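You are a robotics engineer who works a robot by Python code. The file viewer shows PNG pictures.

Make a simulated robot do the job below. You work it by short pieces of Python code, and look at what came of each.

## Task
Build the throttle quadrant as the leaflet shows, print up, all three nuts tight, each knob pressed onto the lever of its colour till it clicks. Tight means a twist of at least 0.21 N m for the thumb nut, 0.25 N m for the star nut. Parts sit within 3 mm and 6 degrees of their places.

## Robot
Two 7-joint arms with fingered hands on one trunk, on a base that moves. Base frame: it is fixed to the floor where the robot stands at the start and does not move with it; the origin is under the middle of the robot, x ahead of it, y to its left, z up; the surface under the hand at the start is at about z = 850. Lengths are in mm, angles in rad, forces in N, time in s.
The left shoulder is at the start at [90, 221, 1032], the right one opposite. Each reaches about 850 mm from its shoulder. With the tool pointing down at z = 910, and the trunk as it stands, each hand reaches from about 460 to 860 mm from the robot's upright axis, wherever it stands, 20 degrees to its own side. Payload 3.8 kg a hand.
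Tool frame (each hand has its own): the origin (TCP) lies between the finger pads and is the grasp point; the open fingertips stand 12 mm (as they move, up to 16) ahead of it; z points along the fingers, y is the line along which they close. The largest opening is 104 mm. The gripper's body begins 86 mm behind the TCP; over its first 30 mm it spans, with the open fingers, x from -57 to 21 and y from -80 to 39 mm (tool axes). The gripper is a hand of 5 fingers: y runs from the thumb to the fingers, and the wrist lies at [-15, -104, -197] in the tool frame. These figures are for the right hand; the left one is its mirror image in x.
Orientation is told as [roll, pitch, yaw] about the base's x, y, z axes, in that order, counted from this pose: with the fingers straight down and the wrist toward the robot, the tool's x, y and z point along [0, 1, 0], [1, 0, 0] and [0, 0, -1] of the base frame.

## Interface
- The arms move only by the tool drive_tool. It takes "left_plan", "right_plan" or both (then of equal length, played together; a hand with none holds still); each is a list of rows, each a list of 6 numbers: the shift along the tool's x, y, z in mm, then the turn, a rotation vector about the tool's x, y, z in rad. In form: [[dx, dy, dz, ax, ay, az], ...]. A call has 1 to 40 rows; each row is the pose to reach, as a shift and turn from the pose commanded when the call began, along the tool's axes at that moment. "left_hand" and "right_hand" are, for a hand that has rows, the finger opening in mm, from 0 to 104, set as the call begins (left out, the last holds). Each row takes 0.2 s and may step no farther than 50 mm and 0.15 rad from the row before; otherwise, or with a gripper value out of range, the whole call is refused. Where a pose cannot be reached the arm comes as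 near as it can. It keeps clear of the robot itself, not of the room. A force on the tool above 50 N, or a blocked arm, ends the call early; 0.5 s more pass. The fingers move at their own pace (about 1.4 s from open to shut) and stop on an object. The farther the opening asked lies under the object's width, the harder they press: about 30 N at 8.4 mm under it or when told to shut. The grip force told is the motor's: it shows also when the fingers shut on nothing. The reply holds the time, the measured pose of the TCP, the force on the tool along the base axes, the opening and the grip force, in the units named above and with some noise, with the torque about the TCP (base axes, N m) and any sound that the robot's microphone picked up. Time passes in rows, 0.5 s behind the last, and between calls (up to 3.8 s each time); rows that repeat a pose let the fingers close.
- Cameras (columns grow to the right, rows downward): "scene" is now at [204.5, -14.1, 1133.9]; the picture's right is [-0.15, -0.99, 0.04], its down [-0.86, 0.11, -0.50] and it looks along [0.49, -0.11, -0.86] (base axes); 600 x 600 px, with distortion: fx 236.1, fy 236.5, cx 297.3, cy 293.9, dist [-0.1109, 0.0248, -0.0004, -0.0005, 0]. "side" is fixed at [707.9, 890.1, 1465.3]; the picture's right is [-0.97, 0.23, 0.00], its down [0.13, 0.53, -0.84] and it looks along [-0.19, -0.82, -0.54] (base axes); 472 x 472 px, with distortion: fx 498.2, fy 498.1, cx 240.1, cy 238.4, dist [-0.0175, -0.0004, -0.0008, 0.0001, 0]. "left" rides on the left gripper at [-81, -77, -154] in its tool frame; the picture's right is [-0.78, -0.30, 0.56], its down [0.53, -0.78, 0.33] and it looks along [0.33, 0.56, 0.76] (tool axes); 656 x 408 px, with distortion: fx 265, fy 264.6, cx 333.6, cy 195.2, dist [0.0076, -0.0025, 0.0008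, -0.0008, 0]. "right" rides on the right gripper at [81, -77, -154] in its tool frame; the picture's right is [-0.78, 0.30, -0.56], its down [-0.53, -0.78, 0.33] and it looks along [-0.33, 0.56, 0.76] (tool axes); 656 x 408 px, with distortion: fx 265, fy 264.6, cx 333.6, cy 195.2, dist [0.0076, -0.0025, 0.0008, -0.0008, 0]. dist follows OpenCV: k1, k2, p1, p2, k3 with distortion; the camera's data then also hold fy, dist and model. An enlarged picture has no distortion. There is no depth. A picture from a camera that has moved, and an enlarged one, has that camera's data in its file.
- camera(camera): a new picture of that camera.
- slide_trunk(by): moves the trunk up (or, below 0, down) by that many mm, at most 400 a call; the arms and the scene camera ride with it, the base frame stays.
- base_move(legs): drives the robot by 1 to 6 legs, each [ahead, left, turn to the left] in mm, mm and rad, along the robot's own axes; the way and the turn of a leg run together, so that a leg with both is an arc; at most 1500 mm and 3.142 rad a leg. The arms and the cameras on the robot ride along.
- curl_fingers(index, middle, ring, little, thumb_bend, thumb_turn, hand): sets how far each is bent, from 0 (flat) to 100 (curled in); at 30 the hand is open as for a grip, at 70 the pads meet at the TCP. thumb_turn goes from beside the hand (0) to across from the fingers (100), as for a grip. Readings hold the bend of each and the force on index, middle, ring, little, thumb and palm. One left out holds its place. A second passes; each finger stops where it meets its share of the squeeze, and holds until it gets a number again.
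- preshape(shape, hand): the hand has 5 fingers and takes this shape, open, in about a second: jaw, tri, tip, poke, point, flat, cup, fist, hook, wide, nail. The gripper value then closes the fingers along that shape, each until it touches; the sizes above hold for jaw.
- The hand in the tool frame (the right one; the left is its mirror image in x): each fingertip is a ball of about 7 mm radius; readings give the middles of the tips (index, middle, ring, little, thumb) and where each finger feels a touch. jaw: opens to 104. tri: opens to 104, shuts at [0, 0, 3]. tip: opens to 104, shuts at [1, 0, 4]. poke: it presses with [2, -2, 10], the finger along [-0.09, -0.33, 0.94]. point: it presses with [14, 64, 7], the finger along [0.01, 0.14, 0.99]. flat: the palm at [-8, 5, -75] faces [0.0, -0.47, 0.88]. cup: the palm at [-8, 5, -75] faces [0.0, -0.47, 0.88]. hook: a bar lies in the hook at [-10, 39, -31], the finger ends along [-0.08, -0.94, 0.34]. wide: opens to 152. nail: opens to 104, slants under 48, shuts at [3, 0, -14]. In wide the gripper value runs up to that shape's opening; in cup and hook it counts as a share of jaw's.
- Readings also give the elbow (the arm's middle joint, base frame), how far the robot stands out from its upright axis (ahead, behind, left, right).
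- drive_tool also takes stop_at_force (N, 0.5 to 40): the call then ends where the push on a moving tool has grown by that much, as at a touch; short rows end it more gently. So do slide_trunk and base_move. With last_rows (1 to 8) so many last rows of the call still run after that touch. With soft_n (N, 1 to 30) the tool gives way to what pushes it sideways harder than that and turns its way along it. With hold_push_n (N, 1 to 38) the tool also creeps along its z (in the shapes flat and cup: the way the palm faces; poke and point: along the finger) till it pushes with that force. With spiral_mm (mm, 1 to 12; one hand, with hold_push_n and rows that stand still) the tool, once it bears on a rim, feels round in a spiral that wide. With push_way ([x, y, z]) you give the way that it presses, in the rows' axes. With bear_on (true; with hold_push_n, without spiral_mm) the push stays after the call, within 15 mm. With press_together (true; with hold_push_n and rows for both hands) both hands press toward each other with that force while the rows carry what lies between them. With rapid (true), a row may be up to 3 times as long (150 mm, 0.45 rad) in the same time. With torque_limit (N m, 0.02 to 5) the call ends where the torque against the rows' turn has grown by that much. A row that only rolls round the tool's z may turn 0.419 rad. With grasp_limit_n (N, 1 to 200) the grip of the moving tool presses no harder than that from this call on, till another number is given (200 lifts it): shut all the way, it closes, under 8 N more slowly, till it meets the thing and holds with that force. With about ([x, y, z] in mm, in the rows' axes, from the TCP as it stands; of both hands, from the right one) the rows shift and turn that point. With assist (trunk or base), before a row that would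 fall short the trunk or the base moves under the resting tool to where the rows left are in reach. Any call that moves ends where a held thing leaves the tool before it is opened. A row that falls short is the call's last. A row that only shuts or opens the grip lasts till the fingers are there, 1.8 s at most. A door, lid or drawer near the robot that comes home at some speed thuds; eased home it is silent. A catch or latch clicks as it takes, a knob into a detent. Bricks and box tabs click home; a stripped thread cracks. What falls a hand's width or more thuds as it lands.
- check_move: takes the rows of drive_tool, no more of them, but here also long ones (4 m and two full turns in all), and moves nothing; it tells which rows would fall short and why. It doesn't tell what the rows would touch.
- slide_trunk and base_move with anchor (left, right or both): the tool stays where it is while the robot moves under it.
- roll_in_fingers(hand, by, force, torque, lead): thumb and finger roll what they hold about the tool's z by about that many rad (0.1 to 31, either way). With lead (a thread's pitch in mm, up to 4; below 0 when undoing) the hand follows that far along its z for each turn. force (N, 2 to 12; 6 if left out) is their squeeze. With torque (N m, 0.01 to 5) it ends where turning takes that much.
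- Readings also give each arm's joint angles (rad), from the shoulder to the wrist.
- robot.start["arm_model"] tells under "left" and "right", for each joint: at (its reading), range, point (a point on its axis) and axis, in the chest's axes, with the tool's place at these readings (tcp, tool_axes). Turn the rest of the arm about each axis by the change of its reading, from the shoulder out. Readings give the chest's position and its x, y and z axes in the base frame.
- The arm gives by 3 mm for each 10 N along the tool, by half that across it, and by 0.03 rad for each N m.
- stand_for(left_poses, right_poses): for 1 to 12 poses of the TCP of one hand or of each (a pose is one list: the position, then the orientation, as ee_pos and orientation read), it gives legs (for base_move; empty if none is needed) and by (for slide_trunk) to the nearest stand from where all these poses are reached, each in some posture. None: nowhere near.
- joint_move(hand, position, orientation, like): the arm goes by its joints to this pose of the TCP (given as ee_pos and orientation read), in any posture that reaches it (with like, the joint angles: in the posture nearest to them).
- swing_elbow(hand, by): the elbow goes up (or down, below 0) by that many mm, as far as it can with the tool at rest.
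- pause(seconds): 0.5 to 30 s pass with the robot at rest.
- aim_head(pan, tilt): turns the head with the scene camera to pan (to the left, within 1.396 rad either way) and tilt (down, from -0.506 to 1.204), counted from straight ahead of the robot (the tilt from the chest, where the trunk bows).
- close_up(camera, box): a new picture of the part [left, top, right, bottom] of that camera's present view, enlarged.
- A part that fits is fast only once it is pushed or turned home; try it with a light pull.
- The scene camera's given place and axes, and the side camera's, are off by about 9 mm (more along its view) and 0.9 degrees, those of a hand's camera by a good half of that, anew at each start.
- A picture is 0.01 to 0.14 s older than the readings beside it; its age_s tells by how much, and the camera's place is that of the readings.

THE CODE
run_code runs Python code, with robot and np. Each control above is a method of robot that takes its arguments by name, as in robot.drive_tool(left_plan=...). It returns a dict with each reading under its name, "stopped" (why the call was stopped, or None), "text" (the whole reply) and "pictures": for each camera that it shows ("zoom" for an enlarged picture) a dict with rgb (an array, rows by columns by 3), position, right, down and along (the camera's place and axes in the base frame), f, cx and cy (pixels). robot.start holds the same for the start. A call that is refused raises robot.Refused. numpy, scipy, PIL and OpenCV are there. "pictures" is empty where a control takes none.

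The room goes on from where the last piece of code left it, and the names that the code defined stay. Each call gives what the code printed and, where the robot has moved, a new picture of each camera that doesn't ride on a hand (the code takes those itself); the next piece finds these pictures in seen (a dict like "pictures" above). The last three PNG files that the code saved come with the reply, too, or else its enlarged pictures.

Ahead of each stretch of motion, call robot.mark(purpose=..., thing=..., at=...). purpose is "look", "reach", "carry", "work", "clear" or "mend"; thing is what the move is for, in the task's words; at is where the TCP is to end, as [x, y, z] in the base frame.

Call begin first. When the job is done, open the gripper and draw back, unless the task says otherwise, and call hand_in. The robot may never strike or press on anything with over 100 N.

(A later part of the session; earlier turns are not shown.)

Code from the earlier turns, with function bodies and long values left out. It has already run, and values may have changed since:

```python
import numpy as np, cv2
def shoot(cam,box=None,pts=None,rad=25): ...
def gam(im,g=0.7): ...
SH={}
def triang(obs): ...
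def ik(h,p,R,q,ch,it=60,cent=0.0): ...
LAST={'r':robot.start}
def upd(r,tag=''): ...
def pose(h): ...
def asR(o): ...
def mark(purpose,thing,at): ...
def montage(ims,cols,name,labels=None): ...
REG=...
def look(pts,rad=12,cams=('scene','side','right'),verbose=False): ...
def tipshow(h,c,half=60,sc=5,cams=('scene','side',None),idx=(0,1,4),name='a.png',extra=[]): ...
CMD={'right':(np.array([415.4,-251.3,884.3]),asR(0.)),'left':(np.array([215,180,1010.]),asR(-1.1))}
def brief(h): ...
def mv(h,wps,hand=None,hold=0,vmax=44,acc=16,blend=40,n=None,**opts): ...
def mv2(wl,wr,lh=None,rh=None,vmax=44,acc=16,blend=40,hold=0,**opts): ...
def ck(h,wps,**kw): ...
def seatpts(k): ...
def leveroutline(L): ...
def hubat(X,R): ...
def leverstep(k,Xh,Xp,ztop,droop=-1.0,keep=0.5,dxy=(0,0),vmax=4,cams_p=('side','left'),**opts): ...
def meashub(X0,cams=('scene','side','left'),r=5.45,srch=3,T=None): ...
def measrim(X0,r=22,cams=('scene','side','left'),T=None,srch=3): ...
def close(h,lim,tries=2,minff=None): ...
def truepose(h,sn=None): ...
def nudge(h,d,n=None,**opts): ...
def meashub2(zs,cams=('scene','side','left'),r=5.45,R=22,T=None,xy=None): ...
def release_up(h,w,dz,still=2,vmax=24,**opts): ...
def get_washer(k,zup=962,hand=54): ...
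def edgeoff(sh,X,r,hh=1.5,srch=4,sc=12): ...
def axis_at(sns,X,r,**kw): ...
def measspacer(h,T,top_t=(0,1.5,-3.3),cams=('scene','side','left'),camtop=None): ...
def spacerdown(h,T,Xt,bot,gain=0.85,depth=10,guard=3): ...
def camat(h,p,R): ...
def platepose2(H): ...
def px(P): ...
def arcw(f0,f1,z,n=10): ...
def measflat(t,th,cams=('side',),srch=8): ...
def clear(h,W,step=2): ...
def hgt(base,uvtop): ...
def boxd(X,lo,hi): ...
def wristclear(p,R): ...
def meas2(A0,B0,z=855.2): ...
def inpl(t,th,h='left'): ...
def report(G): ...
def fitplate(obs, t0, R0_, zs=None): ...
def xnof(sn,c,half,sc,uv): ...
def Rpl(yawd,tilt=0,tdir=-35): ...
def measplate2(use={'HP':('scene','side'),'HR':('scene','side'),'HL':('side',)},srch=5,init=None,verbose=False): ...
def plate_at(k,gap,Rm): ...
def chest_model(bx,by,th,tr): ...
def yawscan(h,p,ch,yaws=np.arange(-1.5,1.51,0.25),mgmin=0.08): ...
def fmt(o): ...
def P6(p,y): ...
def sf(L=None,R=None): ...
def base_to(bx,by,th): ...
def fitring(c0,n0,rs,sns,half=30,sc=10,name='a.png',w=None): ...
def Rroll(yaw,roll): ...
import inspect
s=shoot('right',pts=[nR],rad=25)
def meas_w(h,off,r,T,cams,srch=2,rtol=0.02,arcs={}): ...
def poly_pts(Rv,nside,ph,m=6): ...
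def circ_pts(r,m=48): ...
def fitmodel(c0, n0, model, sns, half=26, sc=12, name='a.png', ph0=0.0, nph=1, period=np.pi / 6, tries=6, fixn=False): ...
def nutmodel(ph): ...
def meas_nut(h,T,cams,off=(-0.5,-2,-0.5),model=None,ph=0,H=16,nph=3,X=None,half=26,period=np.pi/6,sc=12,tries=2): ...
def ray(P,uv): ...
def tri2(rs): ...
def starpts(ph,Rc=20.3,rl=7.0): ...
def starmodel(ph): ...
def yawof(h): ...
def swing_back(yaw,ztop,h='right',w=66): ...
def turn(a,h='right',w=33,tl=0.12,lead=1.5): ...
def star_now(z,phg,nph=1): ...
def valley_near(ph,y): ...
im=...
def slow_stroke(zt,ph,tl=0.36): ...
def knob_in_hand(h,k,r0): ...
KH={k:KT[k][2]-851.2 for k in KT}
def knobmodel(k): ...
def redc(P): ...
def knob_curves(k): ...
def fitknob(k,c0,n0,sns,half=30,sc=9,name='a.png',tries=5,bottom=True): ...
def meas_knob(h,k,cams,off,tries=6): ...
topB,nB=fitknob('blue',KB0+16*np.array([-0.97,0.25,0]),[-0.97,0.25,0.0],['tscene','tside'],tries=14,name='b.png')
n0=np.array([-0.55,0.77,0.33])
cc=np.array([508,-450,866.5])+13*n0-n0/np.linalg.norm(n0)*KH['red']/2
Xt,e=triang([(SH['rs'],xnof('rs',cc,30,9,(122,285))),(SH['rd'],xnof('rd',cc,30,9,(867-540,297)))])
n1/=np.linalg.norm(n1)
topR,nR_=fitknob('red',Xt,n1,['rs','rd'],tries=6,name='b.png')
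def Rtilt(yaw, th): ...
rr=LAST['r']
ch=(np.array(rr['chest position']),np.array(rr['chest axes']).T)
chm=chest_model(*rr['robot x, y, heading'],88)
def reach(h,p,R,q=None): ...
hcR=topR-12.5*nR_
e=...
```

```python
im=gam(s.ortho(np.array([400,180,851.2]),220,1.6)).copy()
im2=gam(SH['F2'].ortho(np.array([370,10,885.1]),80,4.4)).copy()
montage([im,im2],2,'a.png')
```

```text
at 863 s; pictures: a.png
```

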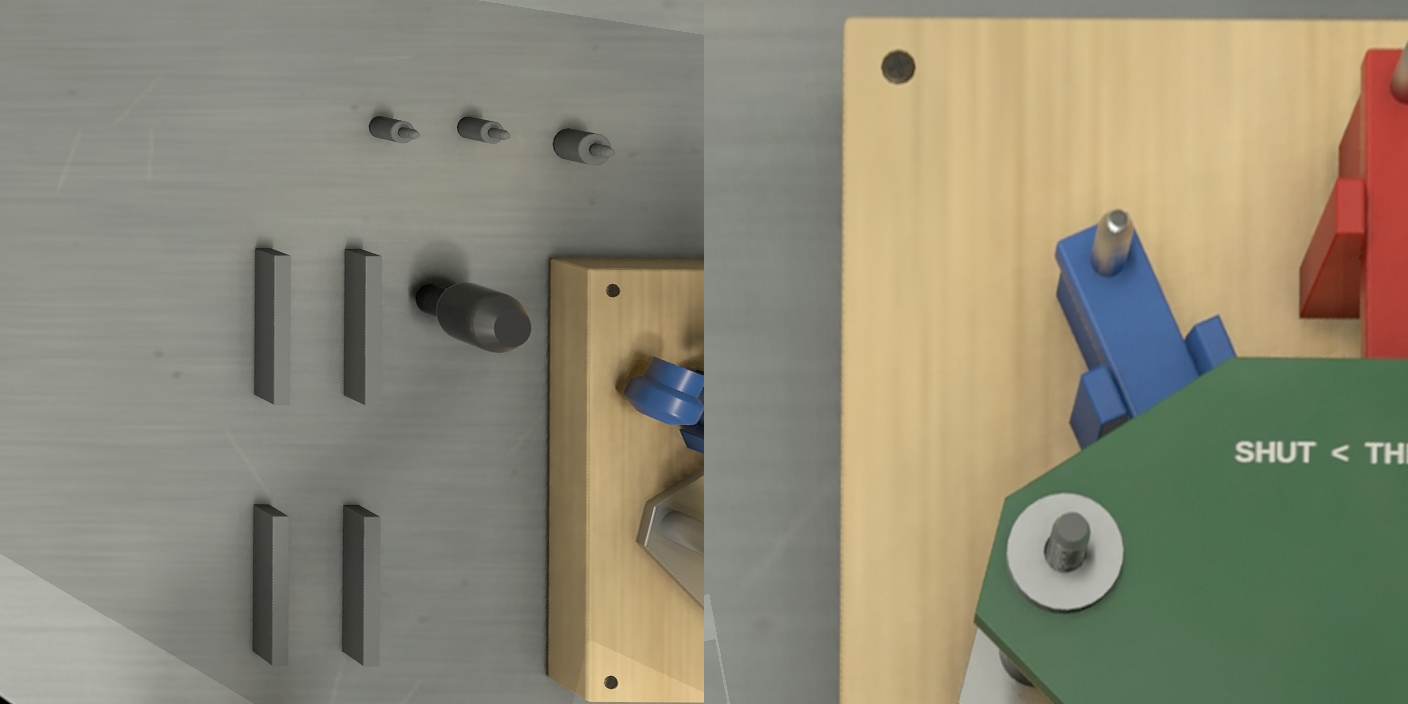

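```python
aB=np.array([-0.935,0.354,0]); midB=(topB+(topB-KH['blue']*nB))/2; midB[2]=884.2; print(midB)
mark('mend','blue knob',np.r_[midB[:2],887.8])
CMD['left']=pose('left'); pc,Rc=CMD['left']
mv('left',[(pc+[0,0,14],Rc,0.6),(np.array([393,15,940.]),asR(-0.55))],hand=30,vmax=16,acc=8,blend=6,grasp_limit_n=5)
r=upd(robot.preshape(shape='tip',hand='left')); brief('left'); CMD['left']=pose('left')
RB=asR(np.arctan2(-aB[1],-aB[0])); tB=np.r_[midB[:2]-(RB@np.array([0,-0.7,0]))[:2],899.0]
mv('left',[(np.r_[tB[:2],925],RB),(tB,RB,0.6)],hand=46,vmax=12,acc=6,blend=8)
REG['left']=['FR','NR','NL']
look([midB],40,('scene','side','left'))
topB,nB=fitknob('blue',topB,aB,['tscene','tside'],tries=6,name='b.png')
p,R=pose('left'); midB=topB-KH['blue']/2*nB; print('mid in tool',R.T@(midB-p))
tipshow('left',midB+[0,0,8],half=50,sc=5,idx=(0,4))
```

```text
[392.49  31.3  884.2 ]
t 865.4 left [391.3, 19.2, 935.7] [-0.002, 0.01, -0.555] F [-0.6, -0.7, -0.3] T [-0.01, 0.01, 0.03] w 29.4 g 0.1 ff [0.1, 0.0, 0.0, 0.0, 0.0, 0.0] elbow [77.3, 313.2, 1092.7]
  (cmd reset; off [-1.7  4.2 -4.3] )
t 866.3 left [391.2, 19.1, 935.6] [-0.002, 0.008, -0.555] F [0.3, 0.2, 0.4] T [0.01, 0.01, 0.02] w 91.4 g 0.0 ff [0.0, 0.1, 0.0, 0.0, 0.0, 0.0] elbow [77.3, 313.2, 1092.7]
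t 869.1 left [394.6, 31.1, 899.6] [-0.004, 0.002, -0.362] F [0.3, -0.6, 0.3] T [0.01, 0.0, -0.01] w 45.9 g 0.1 ff [0.1, 0.1, 0.0, 0.0, 0.1, 0.0] elbow [72.2, 319.3, 1080.8]
  off cmd [1.5 0.  0.6] [-0.17  0.19 -0.  ]
tleft not registered
blue top [377.23  37.81 883.69] bottom [408.65  25.91 885.39] n [-0.93  0.35 -0.05] tilt 92.9 dir 159 cost -0.671
mid in tool [ 0.19 -1.79 15.07]
at 869 s; pictures: scene, side, b.png, a.png
```

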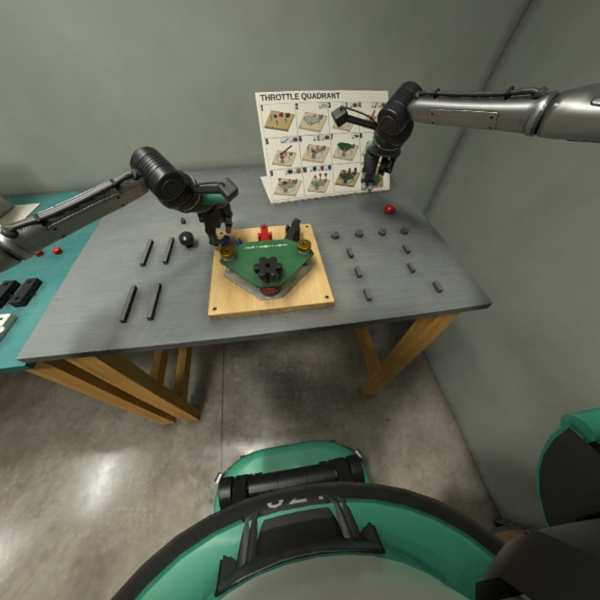

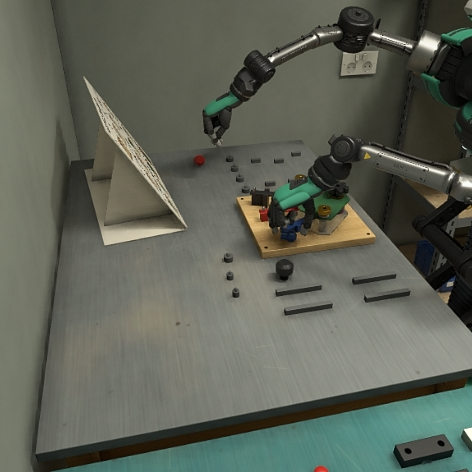

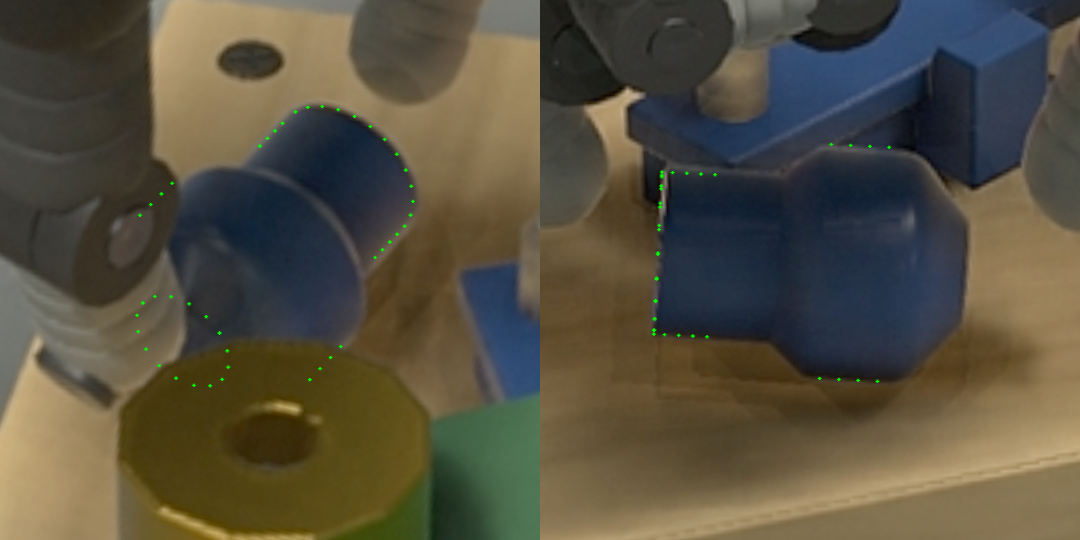

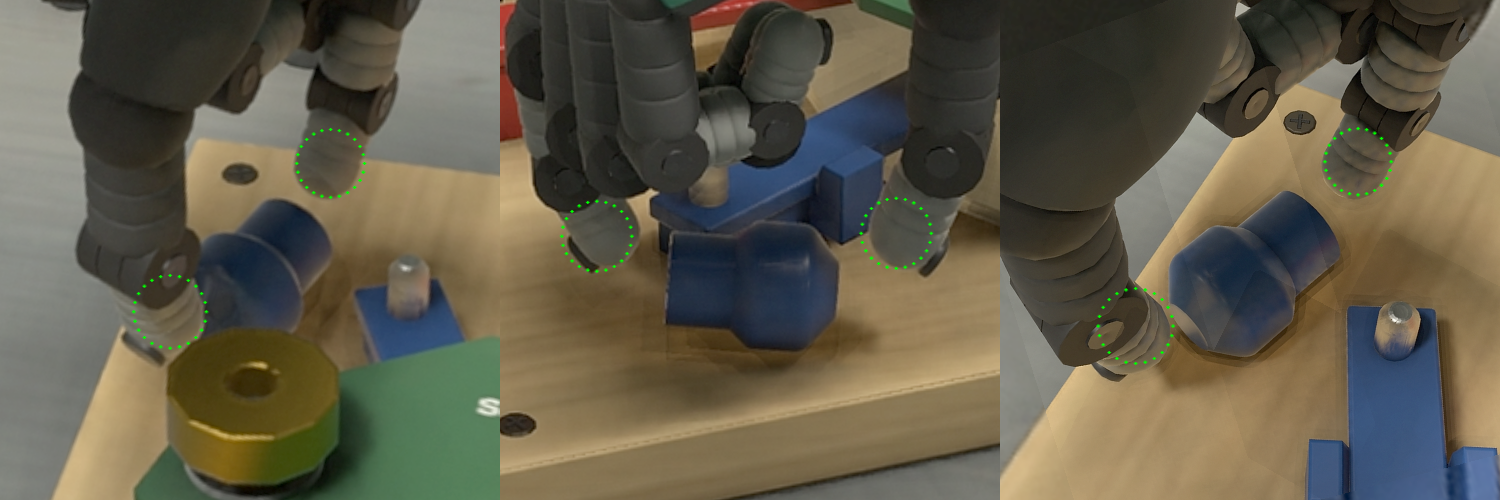

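```python
pc,Rc=CMD['left']
mv('left',[(pc+Rc@np.array([0.1,-0.7,11.6]),Rc)],vmax=6,acc=4,stop_at_force=4)
p,R=pose('left'); print('mid in tool',R.T@(np.r_[midB[:2],884.2]-p))
tipshow('left',midB+[0,0,4],half=40,sc=6,idx=(0,4))
```

```text
t 870.4 left [391.9, 31.3, 887.6] [-0.004, 0.002, -0.362] F [1.1, -0.1, 0.4] T [-0.01, -0.01, 0.0] w 45.9 g 0.2 ff [0.0, 0.1, 0.0, 0.0, 0.1, 0.0] elbow [71.2, 316.9, 1081.1]
  off cmd [-0.6 -0.1  0.2] [-0.17  0.19 -0.  ]
mid in tool [0.91 0.78 3.39]
at 870 s; pictures: scene, side, a.png
```

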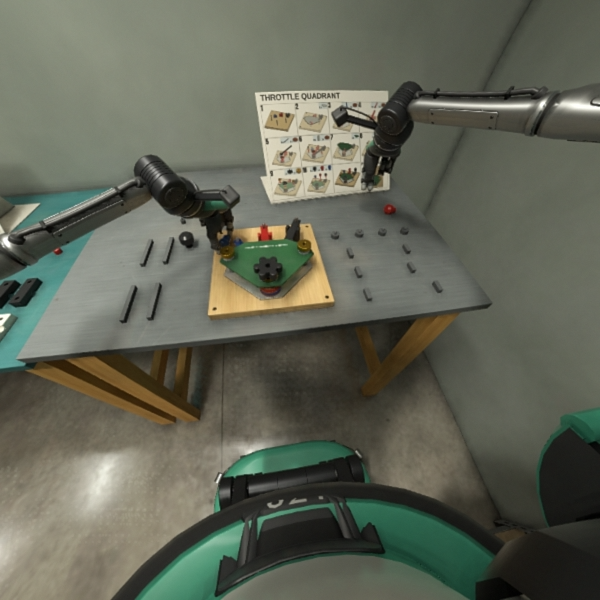

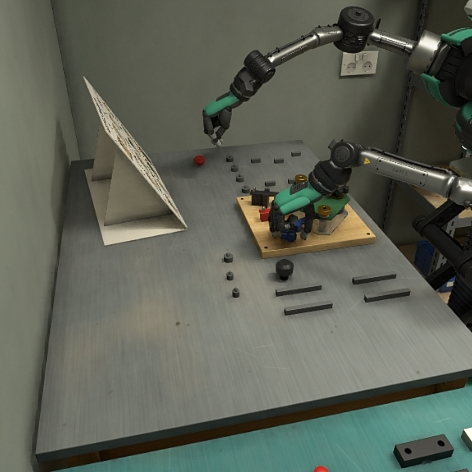

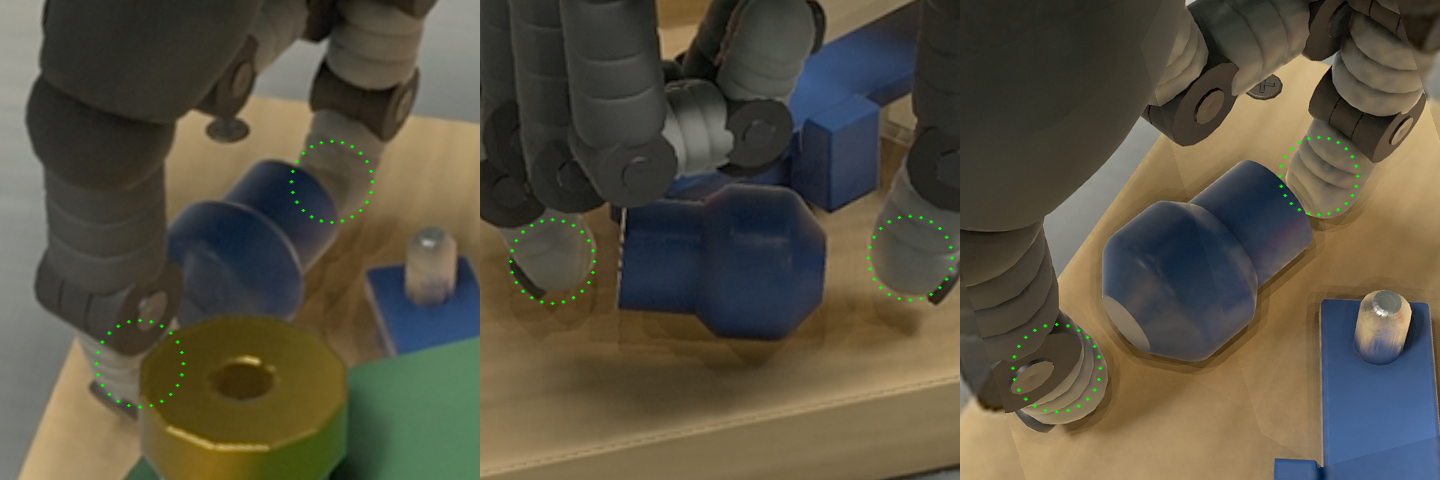

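```python
r=close('left',4.5)
pc,Rc=CMD['left']
mv('left',[(pc+[0,2,14],Rc)],vmax=6,acc=4)
print(LAST['r']['left_fingertips'],LAST['r'].get('left_touch'))
tipshow('left',midB+[0,2,14],half=40,sc=6,idx=(0,4))
pc,Rc=CMD['left']; RD=asR(0.77)
WL=[(pc+[5,15,32],Rc,0.7),(np.array([470,230,935.]),asR(0.45)),(np.array([500,320,900.]),RD),(np.array([500,320,873.]),RD,0.6)]
clear('left',WL,3); _=ck('left',WL)
```

```text
t 871.9 left [392.1, 31.1, 887.2] [-0.004, 0.002, -0.362] F [-0.27, 0.0, -0.07] T [-0.04, -0.04, 0.04] w 31.1 g 4.4 ff [4.5, 0.0, 0.0, 0.0, 4.4, 0.0] elbow [71.1, 316.4, 1079.3]
  off cmd [-0.4 -0.3 -0.2] [-0.17  0.19 -0.  ]
   tips [[0.0, 22.3, 4.1], [8.4, -3.9, -52.5], [24.8, -7.3, -59.0], [36.3, -8.0, -64.6], [0.5, -22.8, 2.7]] touch [[-1.0, 18.8, 4.6], None, None, None, [-0.6, -16.1, 2.6]]
t 873.0 left [392.8, 32.5, 902.7] [-0.004, 0.0, -0.362] F [-1.0, 0.0, -0.5] T [-0.02, 0.01, 0.0] w 31.1 g 4.7 ff [4.4, 0.0, 0.0, 0.0, 4.4, 0.2] elbow [73.7, 317.5, 1082.5]
  off cmd [ 0.3 -0.9  1.3] [-0.21  0.08 -0.  ]
[[0.0, 22.3, 4.1], [8.3, -4.1, -56.3], [24.8, -5.4, -62.9], [36.0, -7.7, -67.7], [0.5, -22.8, 2.7]] [[-1.1, 18.0, 4.2], None, None, None, [-0.2, -16.0, 1.6]]
0 tcp [394.  36. 908.] wrist [ 302.   87. 1105.] cam [ 293.  -12. 1062.] err 0.0 mg 0.91 elbow [  70.  321. 1084.]
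3 tcp [418. 101. 934.] wrist [ 317.  129. 1131.] cam [ 332.   30. 1088.] err 0.0 mg 0.82 elbow [  62.  334. 1094.]
6 tcp [453. 188. 935.] wrist [ 349.  175. 1132.] cam [ 400.   90. 1089.] err 0.0 mg 0.73 elbow [  62.  335. 1097.]
9 tcp [489. 286. 913.] wrist [ 397.  235. 1110.] cam [ 476.  175. 1067.] err 0.0 mg 0.72 elbow [  77.  313. 1095.]
12 tcp [500. 320. 873.] wrist [ 415.  258. 1070.] cam [ 501.  208. 1027.] err 0.0 mg 0.76 elbow [  87.  292. 1082.]
12 tcp [500. 320. 873.] wrist [ 415.  258. 1070.] cam [ 501.  208. 1027.] err 0.0 mg 0.76 elbow [  87.  292. 1082.]
[ 1.49  0.57 -1.26  0.79  0.75 -1.21  1.07]
13 rows: every row is in reach
at 873 s; pictures: scene, side, a.png
```

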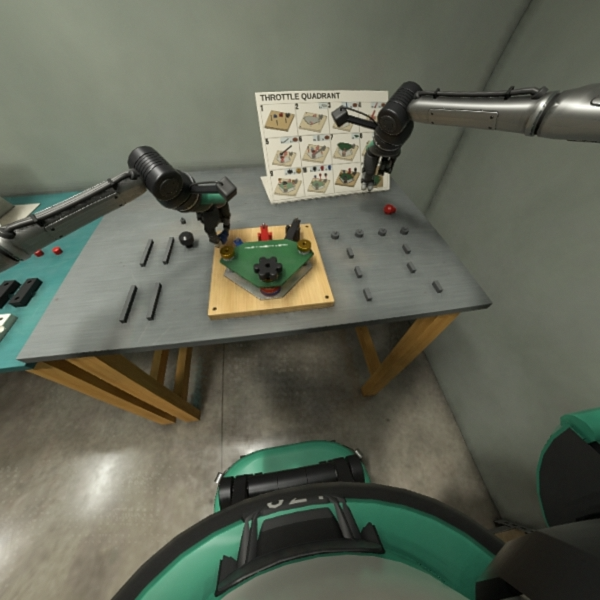

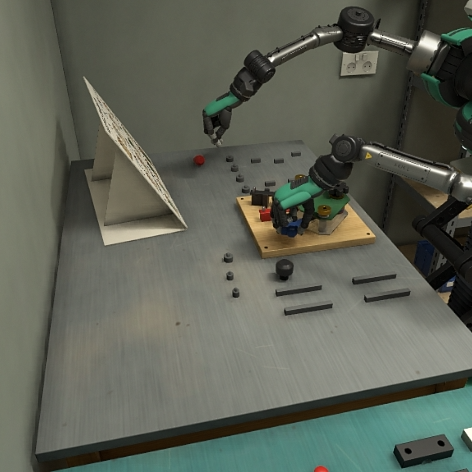

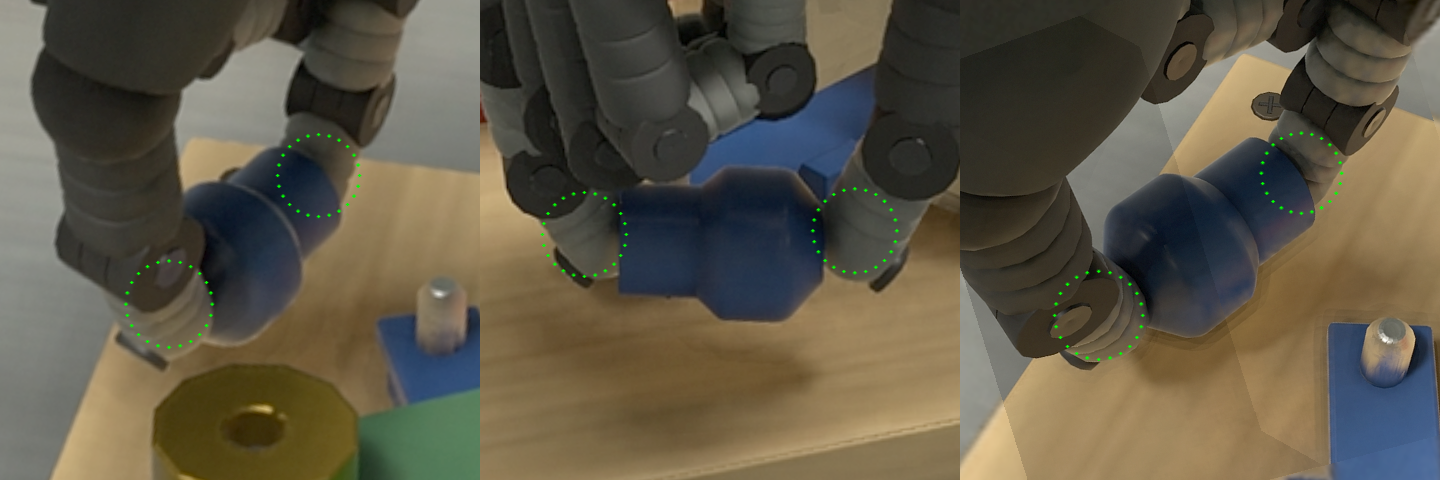

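```python
mark('mend','blue knob',[500,320,867.3])
mv('left',WL,vmax=32,acc=10,blend=25)
pc,Rc=CMD['left']; p,R=pose('left')
mv('left',[(pc+[0,0,867.0-p[2]],Rc)],vmax=2.5,acc=2,stop_at_force=1.5)
p,R=pose('left'); a=-R[:,1]; X=p+R@np.array([0,-0.3,3.6])
REG['scene']=['FR','NL','NR','FL']
look([X],36,('scene','side'))
topB,nB=fitknob('blue',X+a*16.8,a,['tscene','tside'],tries=6)
```

```text
t 876.8 left [500.5, 321.7, 874.5] [0.004, 0.003, 0.776] F [0.3, -0.4, 0.1] T [-0.02, -0.03, 0.04] w 31.1 g 4.6 ff [4.5, 0.0, 0.0, 0.0, 4.4, 0.0] elbow [87.8, 290.9, 1091.7]
  off cmd [0.5 1.7 1.5] [0.04 0.28 0.34]
t 878.2 left [499.5, 320.3, 867.1] [0.002, 0.001, 0.775] F [-0.2, 0.3, -0.2] T [0.0, 0.0, 0.03] w 31.1 g 4.9 ff [4.6, 0.0, 0.1, 0.1, 4.2, 0.1] elbow [86.9, 291.5, 1087.3]
  off cmd [-0.5  0.3  1.6] [0.04 0.12 0.29]
blue top [489.2  309.72 860.96] bottom [511.85 334.24 865.19] n [-0.67 -0.73 -0.13] tilt 97.2 dir -133 cost -0.435
at 878 s; pictures: scene, side, a.png
```

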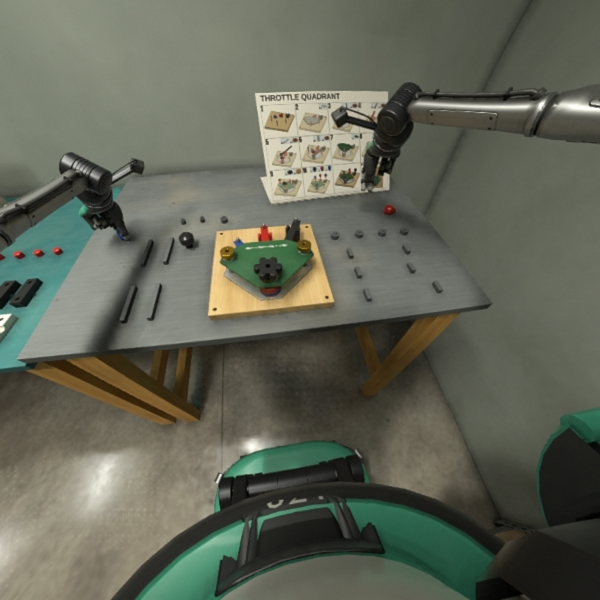

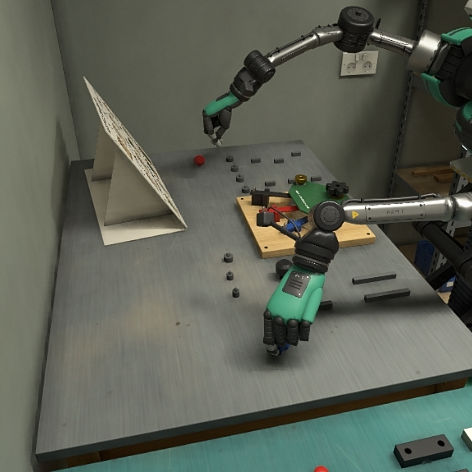

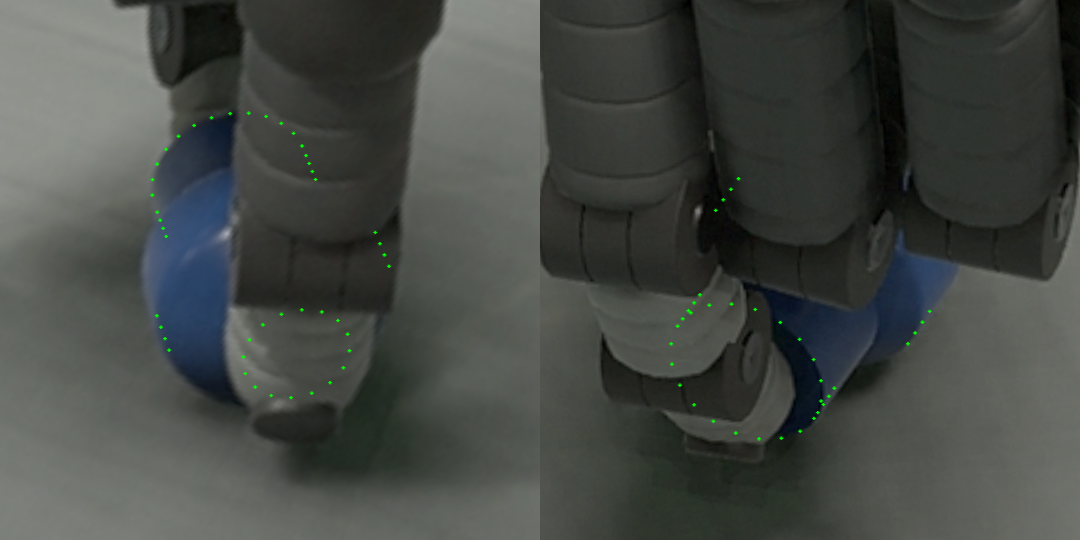

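```python
release_up('left',46,36,still=2)
r=upd(robot.preshape(shape='tip',hand='right')); brief('right'); CMD['right']=pose('right')
look([X],36,('scene','side'))
topB,nB=fitknob('blue',np.r_[(X+a*16.8)[:2],864.2],np.r_[a[:2],0],['tscene','tside'],tries=10)
print('head centre',topB-11.5*nB)
```

```text
t 880.8 left [498.8, 319.7, 901.3] [0.004, 0.004, 0.777] F [0.7, 0.1, 0.3] T [0.02, 0.01, 0.0] w 45.1 g 0.1 ff [0.1, 0.1, 0.0, 0.0, 0.1, 0.0] elbow [86.8, 299.9, 1101.2]
  off cmd [-1.2 -0.3 -0.2] [0.   0.32 0.4 ]
t 881.7 right [474.2, -335.8, 960.6] [0.001, -0.005, -0.37] F [0.3, 0.9, 0.0] T [-0.03, 0.02, 0.01] w 96.7 g 0.0 ff [0.0, 0.0, 0.0, 0.0, 0.0, 0.1] elbow [74.0, -439.7, 1206.6]
blue top [486.83 309.73 862.06] bottom [510.87 332.93 866.02] n [-0.71 -0.69 -0.12] tilt 96.8 dir -136 cost -0.515
head centre [495.05 317.66 863.41]
at 882 s; pictures: scene, side, a.png
```

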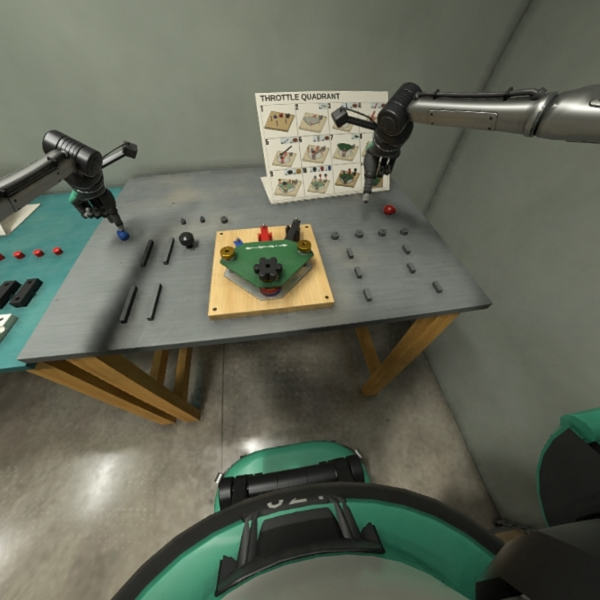

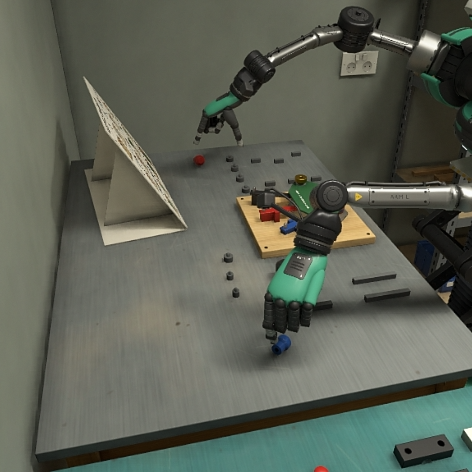

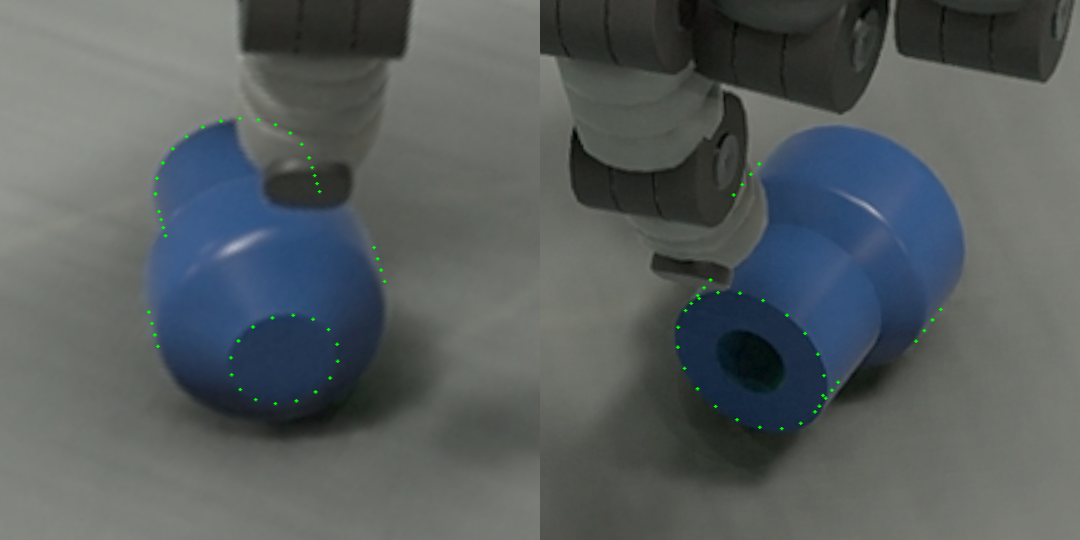

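```python
hcB=np.array([495.3,317.9,864.1]); yawB=np.radians(-136+90)
RBp=Rtilt(yawB,np.radians(-46)); RRp=Rtilt(np.radians(105-90),np.radians(40))
tBp=hcB-RBp@np.array([0,-0.6,3.5]); tRp=hcR-RRp@np.array([0,-0.6,3.5])
CMD['left']=pose('left')
WL=[(tBp+[0,0,34],Rtilt(-0.3,np.radians(-33))),(tBp+[0,0,22],RBp)]
WR=[(tRp+[-5,25,55],Rtilt(0.15,np.radians(33))),(tRp+[0,0,22],RRp)]
clear('left',WL,3); clear('right',WR,3); _=ck('left',WL); _=ck('right',WR)
```

```text
0 tcp [499. 320. 901.] wrist [ 414.  257. 1098.] cam [ 499.  206. 1054.] err 0.0 mg 0.76 elbow [  87.  299. 1099.]
3 tcp [497. 319. 901.] wrist [ 402.  251. 1091.] cam [ 469.  186. 1035.] err 0.0 mg 0.83 elbow [  78.  314. 1095.]
6 tcp [496. 317. 901.] wrist [ 385.  249. 1082.] cam [ 425.  179. 1010.] err 0.0 mg 0.93 elbow [  66.  331. 1090.]
9 tcp [494. 316. 900.] wrist [ 368.  255. 1074.] cam [382. 190. 988.] err 0.0 mg 1.04 elbow [  52.  347. 1087.]
12 tcp [494. 316. 893.] wrist [ 339.  280. 1050.] cam [337. 227. 955.] err 0.0 mg 1.20 elbow [  24.  373. 1079.]
15 tcp [494. 316. 889.] wrist [ 327.  299. 1036.] cam [320. 255. 937.] err 0.0 mg 1.17 elbow [  11.  383. 1075.]
15 tcp [494. 316. 889.] wrist [ 327.  299. 1036.] cam [320. 255. 937.] err 0.0 mg 1.17 elbow [  11.  383. 1075.]
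[ 1.37  0.98 -1.33  1.34  0.9  -0.56 -0.45]
0 tcp [ 475. -338.  960.] wrist [ 372. -313. 1156.] cam [ 431. -233. 1112.] err 0.0 mg 0.56 elbow [  73. -445. 1195.]
3 tcp [ 488. -371.  945.] wrist [ 382. -321. 1135.] cam [ 423. -244. 1071.] err 0.0 mg 0.71 elbow [  78. -445. 1167.]
6 tcp [ 504. -413.  926.] wrist [ 388. -337. 1101.] cam [ 409. -275. 1014.] err 0.0 mg 0.78 elbow [  80. -446. 1143.]
9 tcp [ 511. -442.  891.] wrist [ 381. -358. 1052.] cam [ 395. -307.  957.] err 0.0 mg 0.85 elbow [  72. -456. 1114.]
9 tcp [ 511. -442.  891.] wrist [ 381. -358. 1052.] cam [ 395. -307.  957.] err 0.0 mg 0.85 elbow [  72. -456. 1114.]
[ 1.66  0.72 -1.72  1.12  0.74 -0.89  0.3 ]
16 rows: every row is in reach
10 rows: every row is in reach
at 882 s; pictures: scene, side
```

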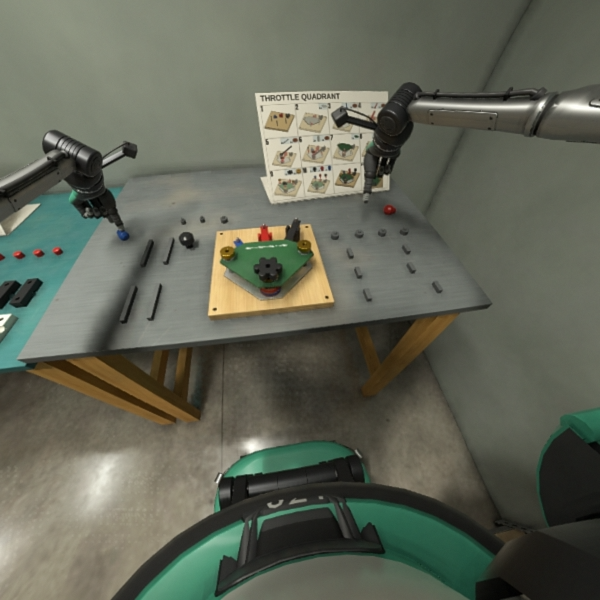

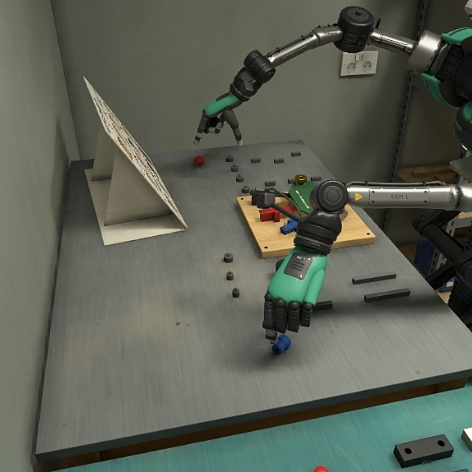

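```python
mark('mend','red knob (right hand) and blue knob (left hand)',tRp)
mv2(WL,WR,lh=42,rh=46,blend=15)
REG['right']=[]; REG['left']=[]
def show2(h,c,name,half=45,sc=5.5):
    tipshow(h,c,half=half,sc=sc,idx=(0,4),name=name)
show2('right',hcR+[0,0,10],'a.png'); show2('left',hcB+[0,0,10],'b.png')
for h,hc in(('right',hcR),('left',hcB)):
    p,R=pose(h); print(h,'knob in tool (after sinking 22)',R.T@(hc-(p-[0,0,22])))
```

```text
t 885.8 left [493.3, 315.0, 889.9] [0.805, -0.007, -0.806] F [0.1, -1.0, 0.2] T [0.0, 0.02, -0.04] w 43.4 g 0.1 ff [0.1, 0.0, 0.0, 0.0, 0.0, 0.0] elbow [15.0, 384.8, 1099.3]
  off cmd [-0.6 -0.7  1.4] [-0.2  -0.37 -0.18]
t 885.8 right [510.3, -442.3, 892.2] [-0.698, -0.004, 0.261] F [-0.5, -0.6, -0.3] T [-0.03, 0.01, 0.01] w 46.0 g 0.1 ff [0.0, 0.1, 0.0, 0.0, 0.1, 0.1] elbow [79.3, -445.2, 1159.3]
  off cmd [-0.7 -0.   0.7] [ 0.07 -0.22 -0.05]
right knob in tool (after sinking 22) [0.34 0.02 4.14]
left knob in tool (after sinking 22) [-0.34 -0.73  5.12]
at 886 s; pictures: scene, side, a.png, b.png
```

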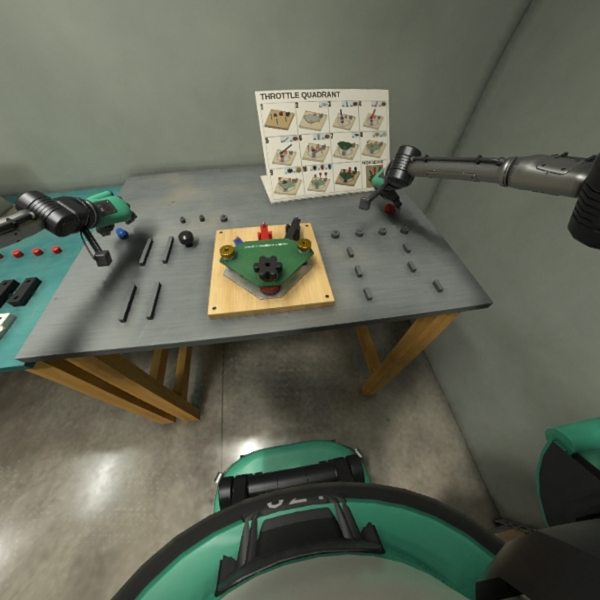

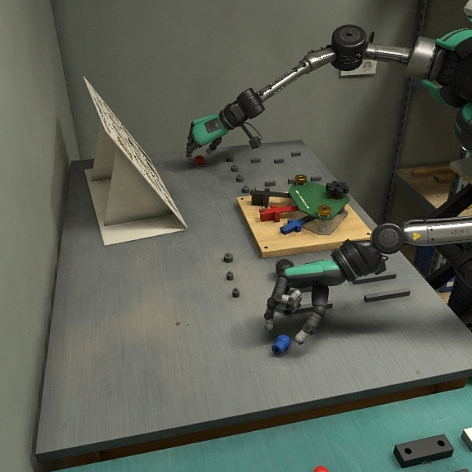

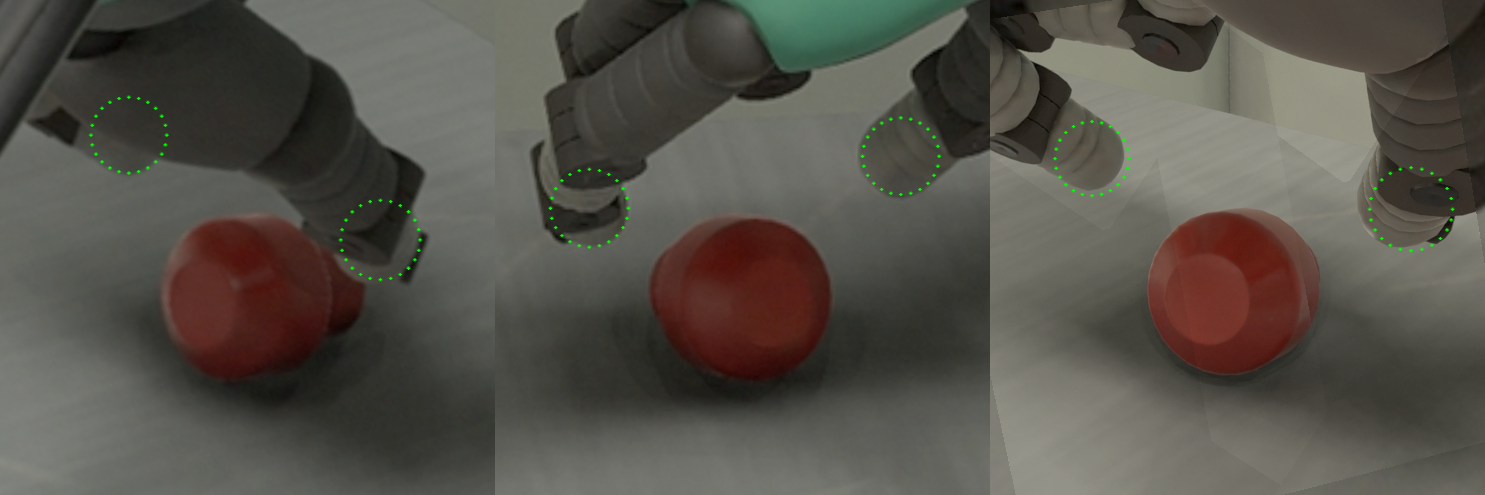

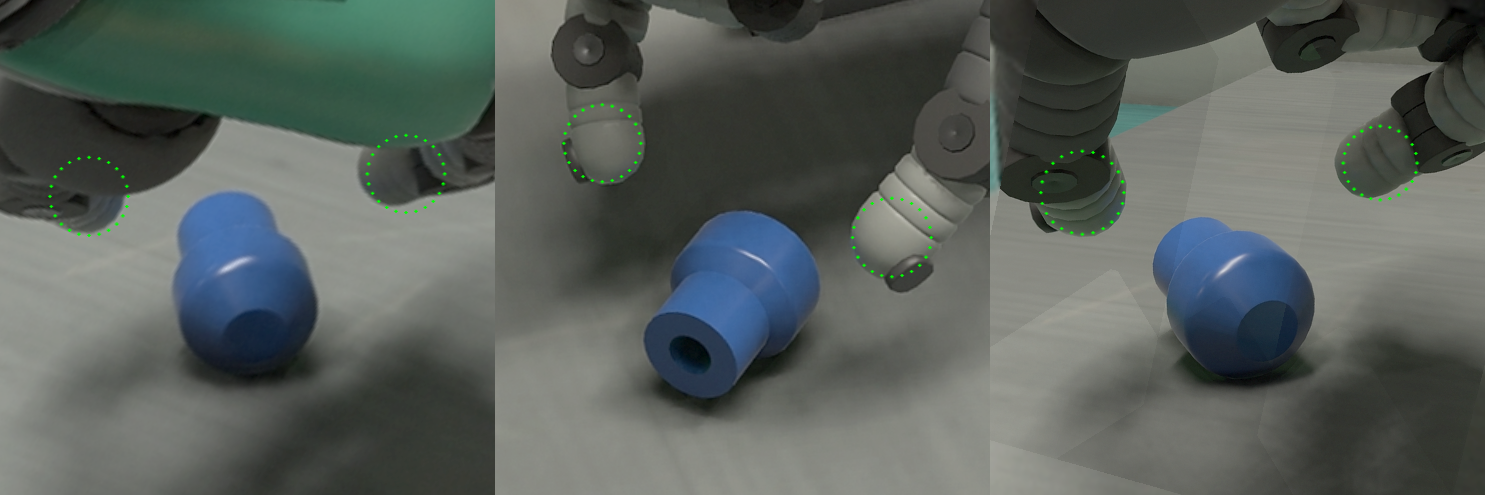

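```python
pcL,RcL=CMD['left']; pcR,RcR=CMD['right']
mv2([(pcL+[0.3,0.4,-23.0],RcL)],[(pcR+[0.5,0,-22.4],RcR)],vmax=8,acc=5,stop_at_force=4)
show2('right',hcR,'a.png',half=40,sc=6); show2('left',hcB,'b.png',half=40,sc=6)
for h,hc in(('right',hcR),('left',hcB)):
    p,R=pose(h); ft=np.array(LAST['r'][h+'_fingertips']); print(h,'knob in tool',R.T@(hc-p),'tips mid',(ft[0]+ft[4])/2)
```

```text
t 887.4 left [494.5, 317.0, 866.8] [0.806, -0.006, -0.804] F [-0.3, 0.5, -0.2] T [-0.02, 0.01, 0.01] w 43.4 g 0.1 ff [0.0, 0.1, 0.0, 0.0, 0.0, 0.0] elbow [14.4, 383.6, 1092.4]
  off cmd [0.3 0.9 1.3] [-0.12 -0.37 -0.07]
t 887.4 right [512.8, -443.0, 869.5] [-0.698, -0.004, 0.261] F [-0.2, 0.2, 0.1] T [0.01, 0.01, 0.01] w 46.0 g 0.1 ff [0.0, 0.0, 0.0, 0.1, 0.0, 0.1] elbow [85.3, -438.6, 1150.9]
  off cmd [ 1.3 -0.7  0.4] [ 0.07 -0.22 -0.05]
right knob in tool [ 0.9  -2.21  2.75] tips mid [-0.3 -0.8  3.7]
left knob in tool [-1.12 -0.11  2.74] tips mid [-0.1  -0.75  3.25]
at 887 s; pictures: scene, side, a.png, b.png
```

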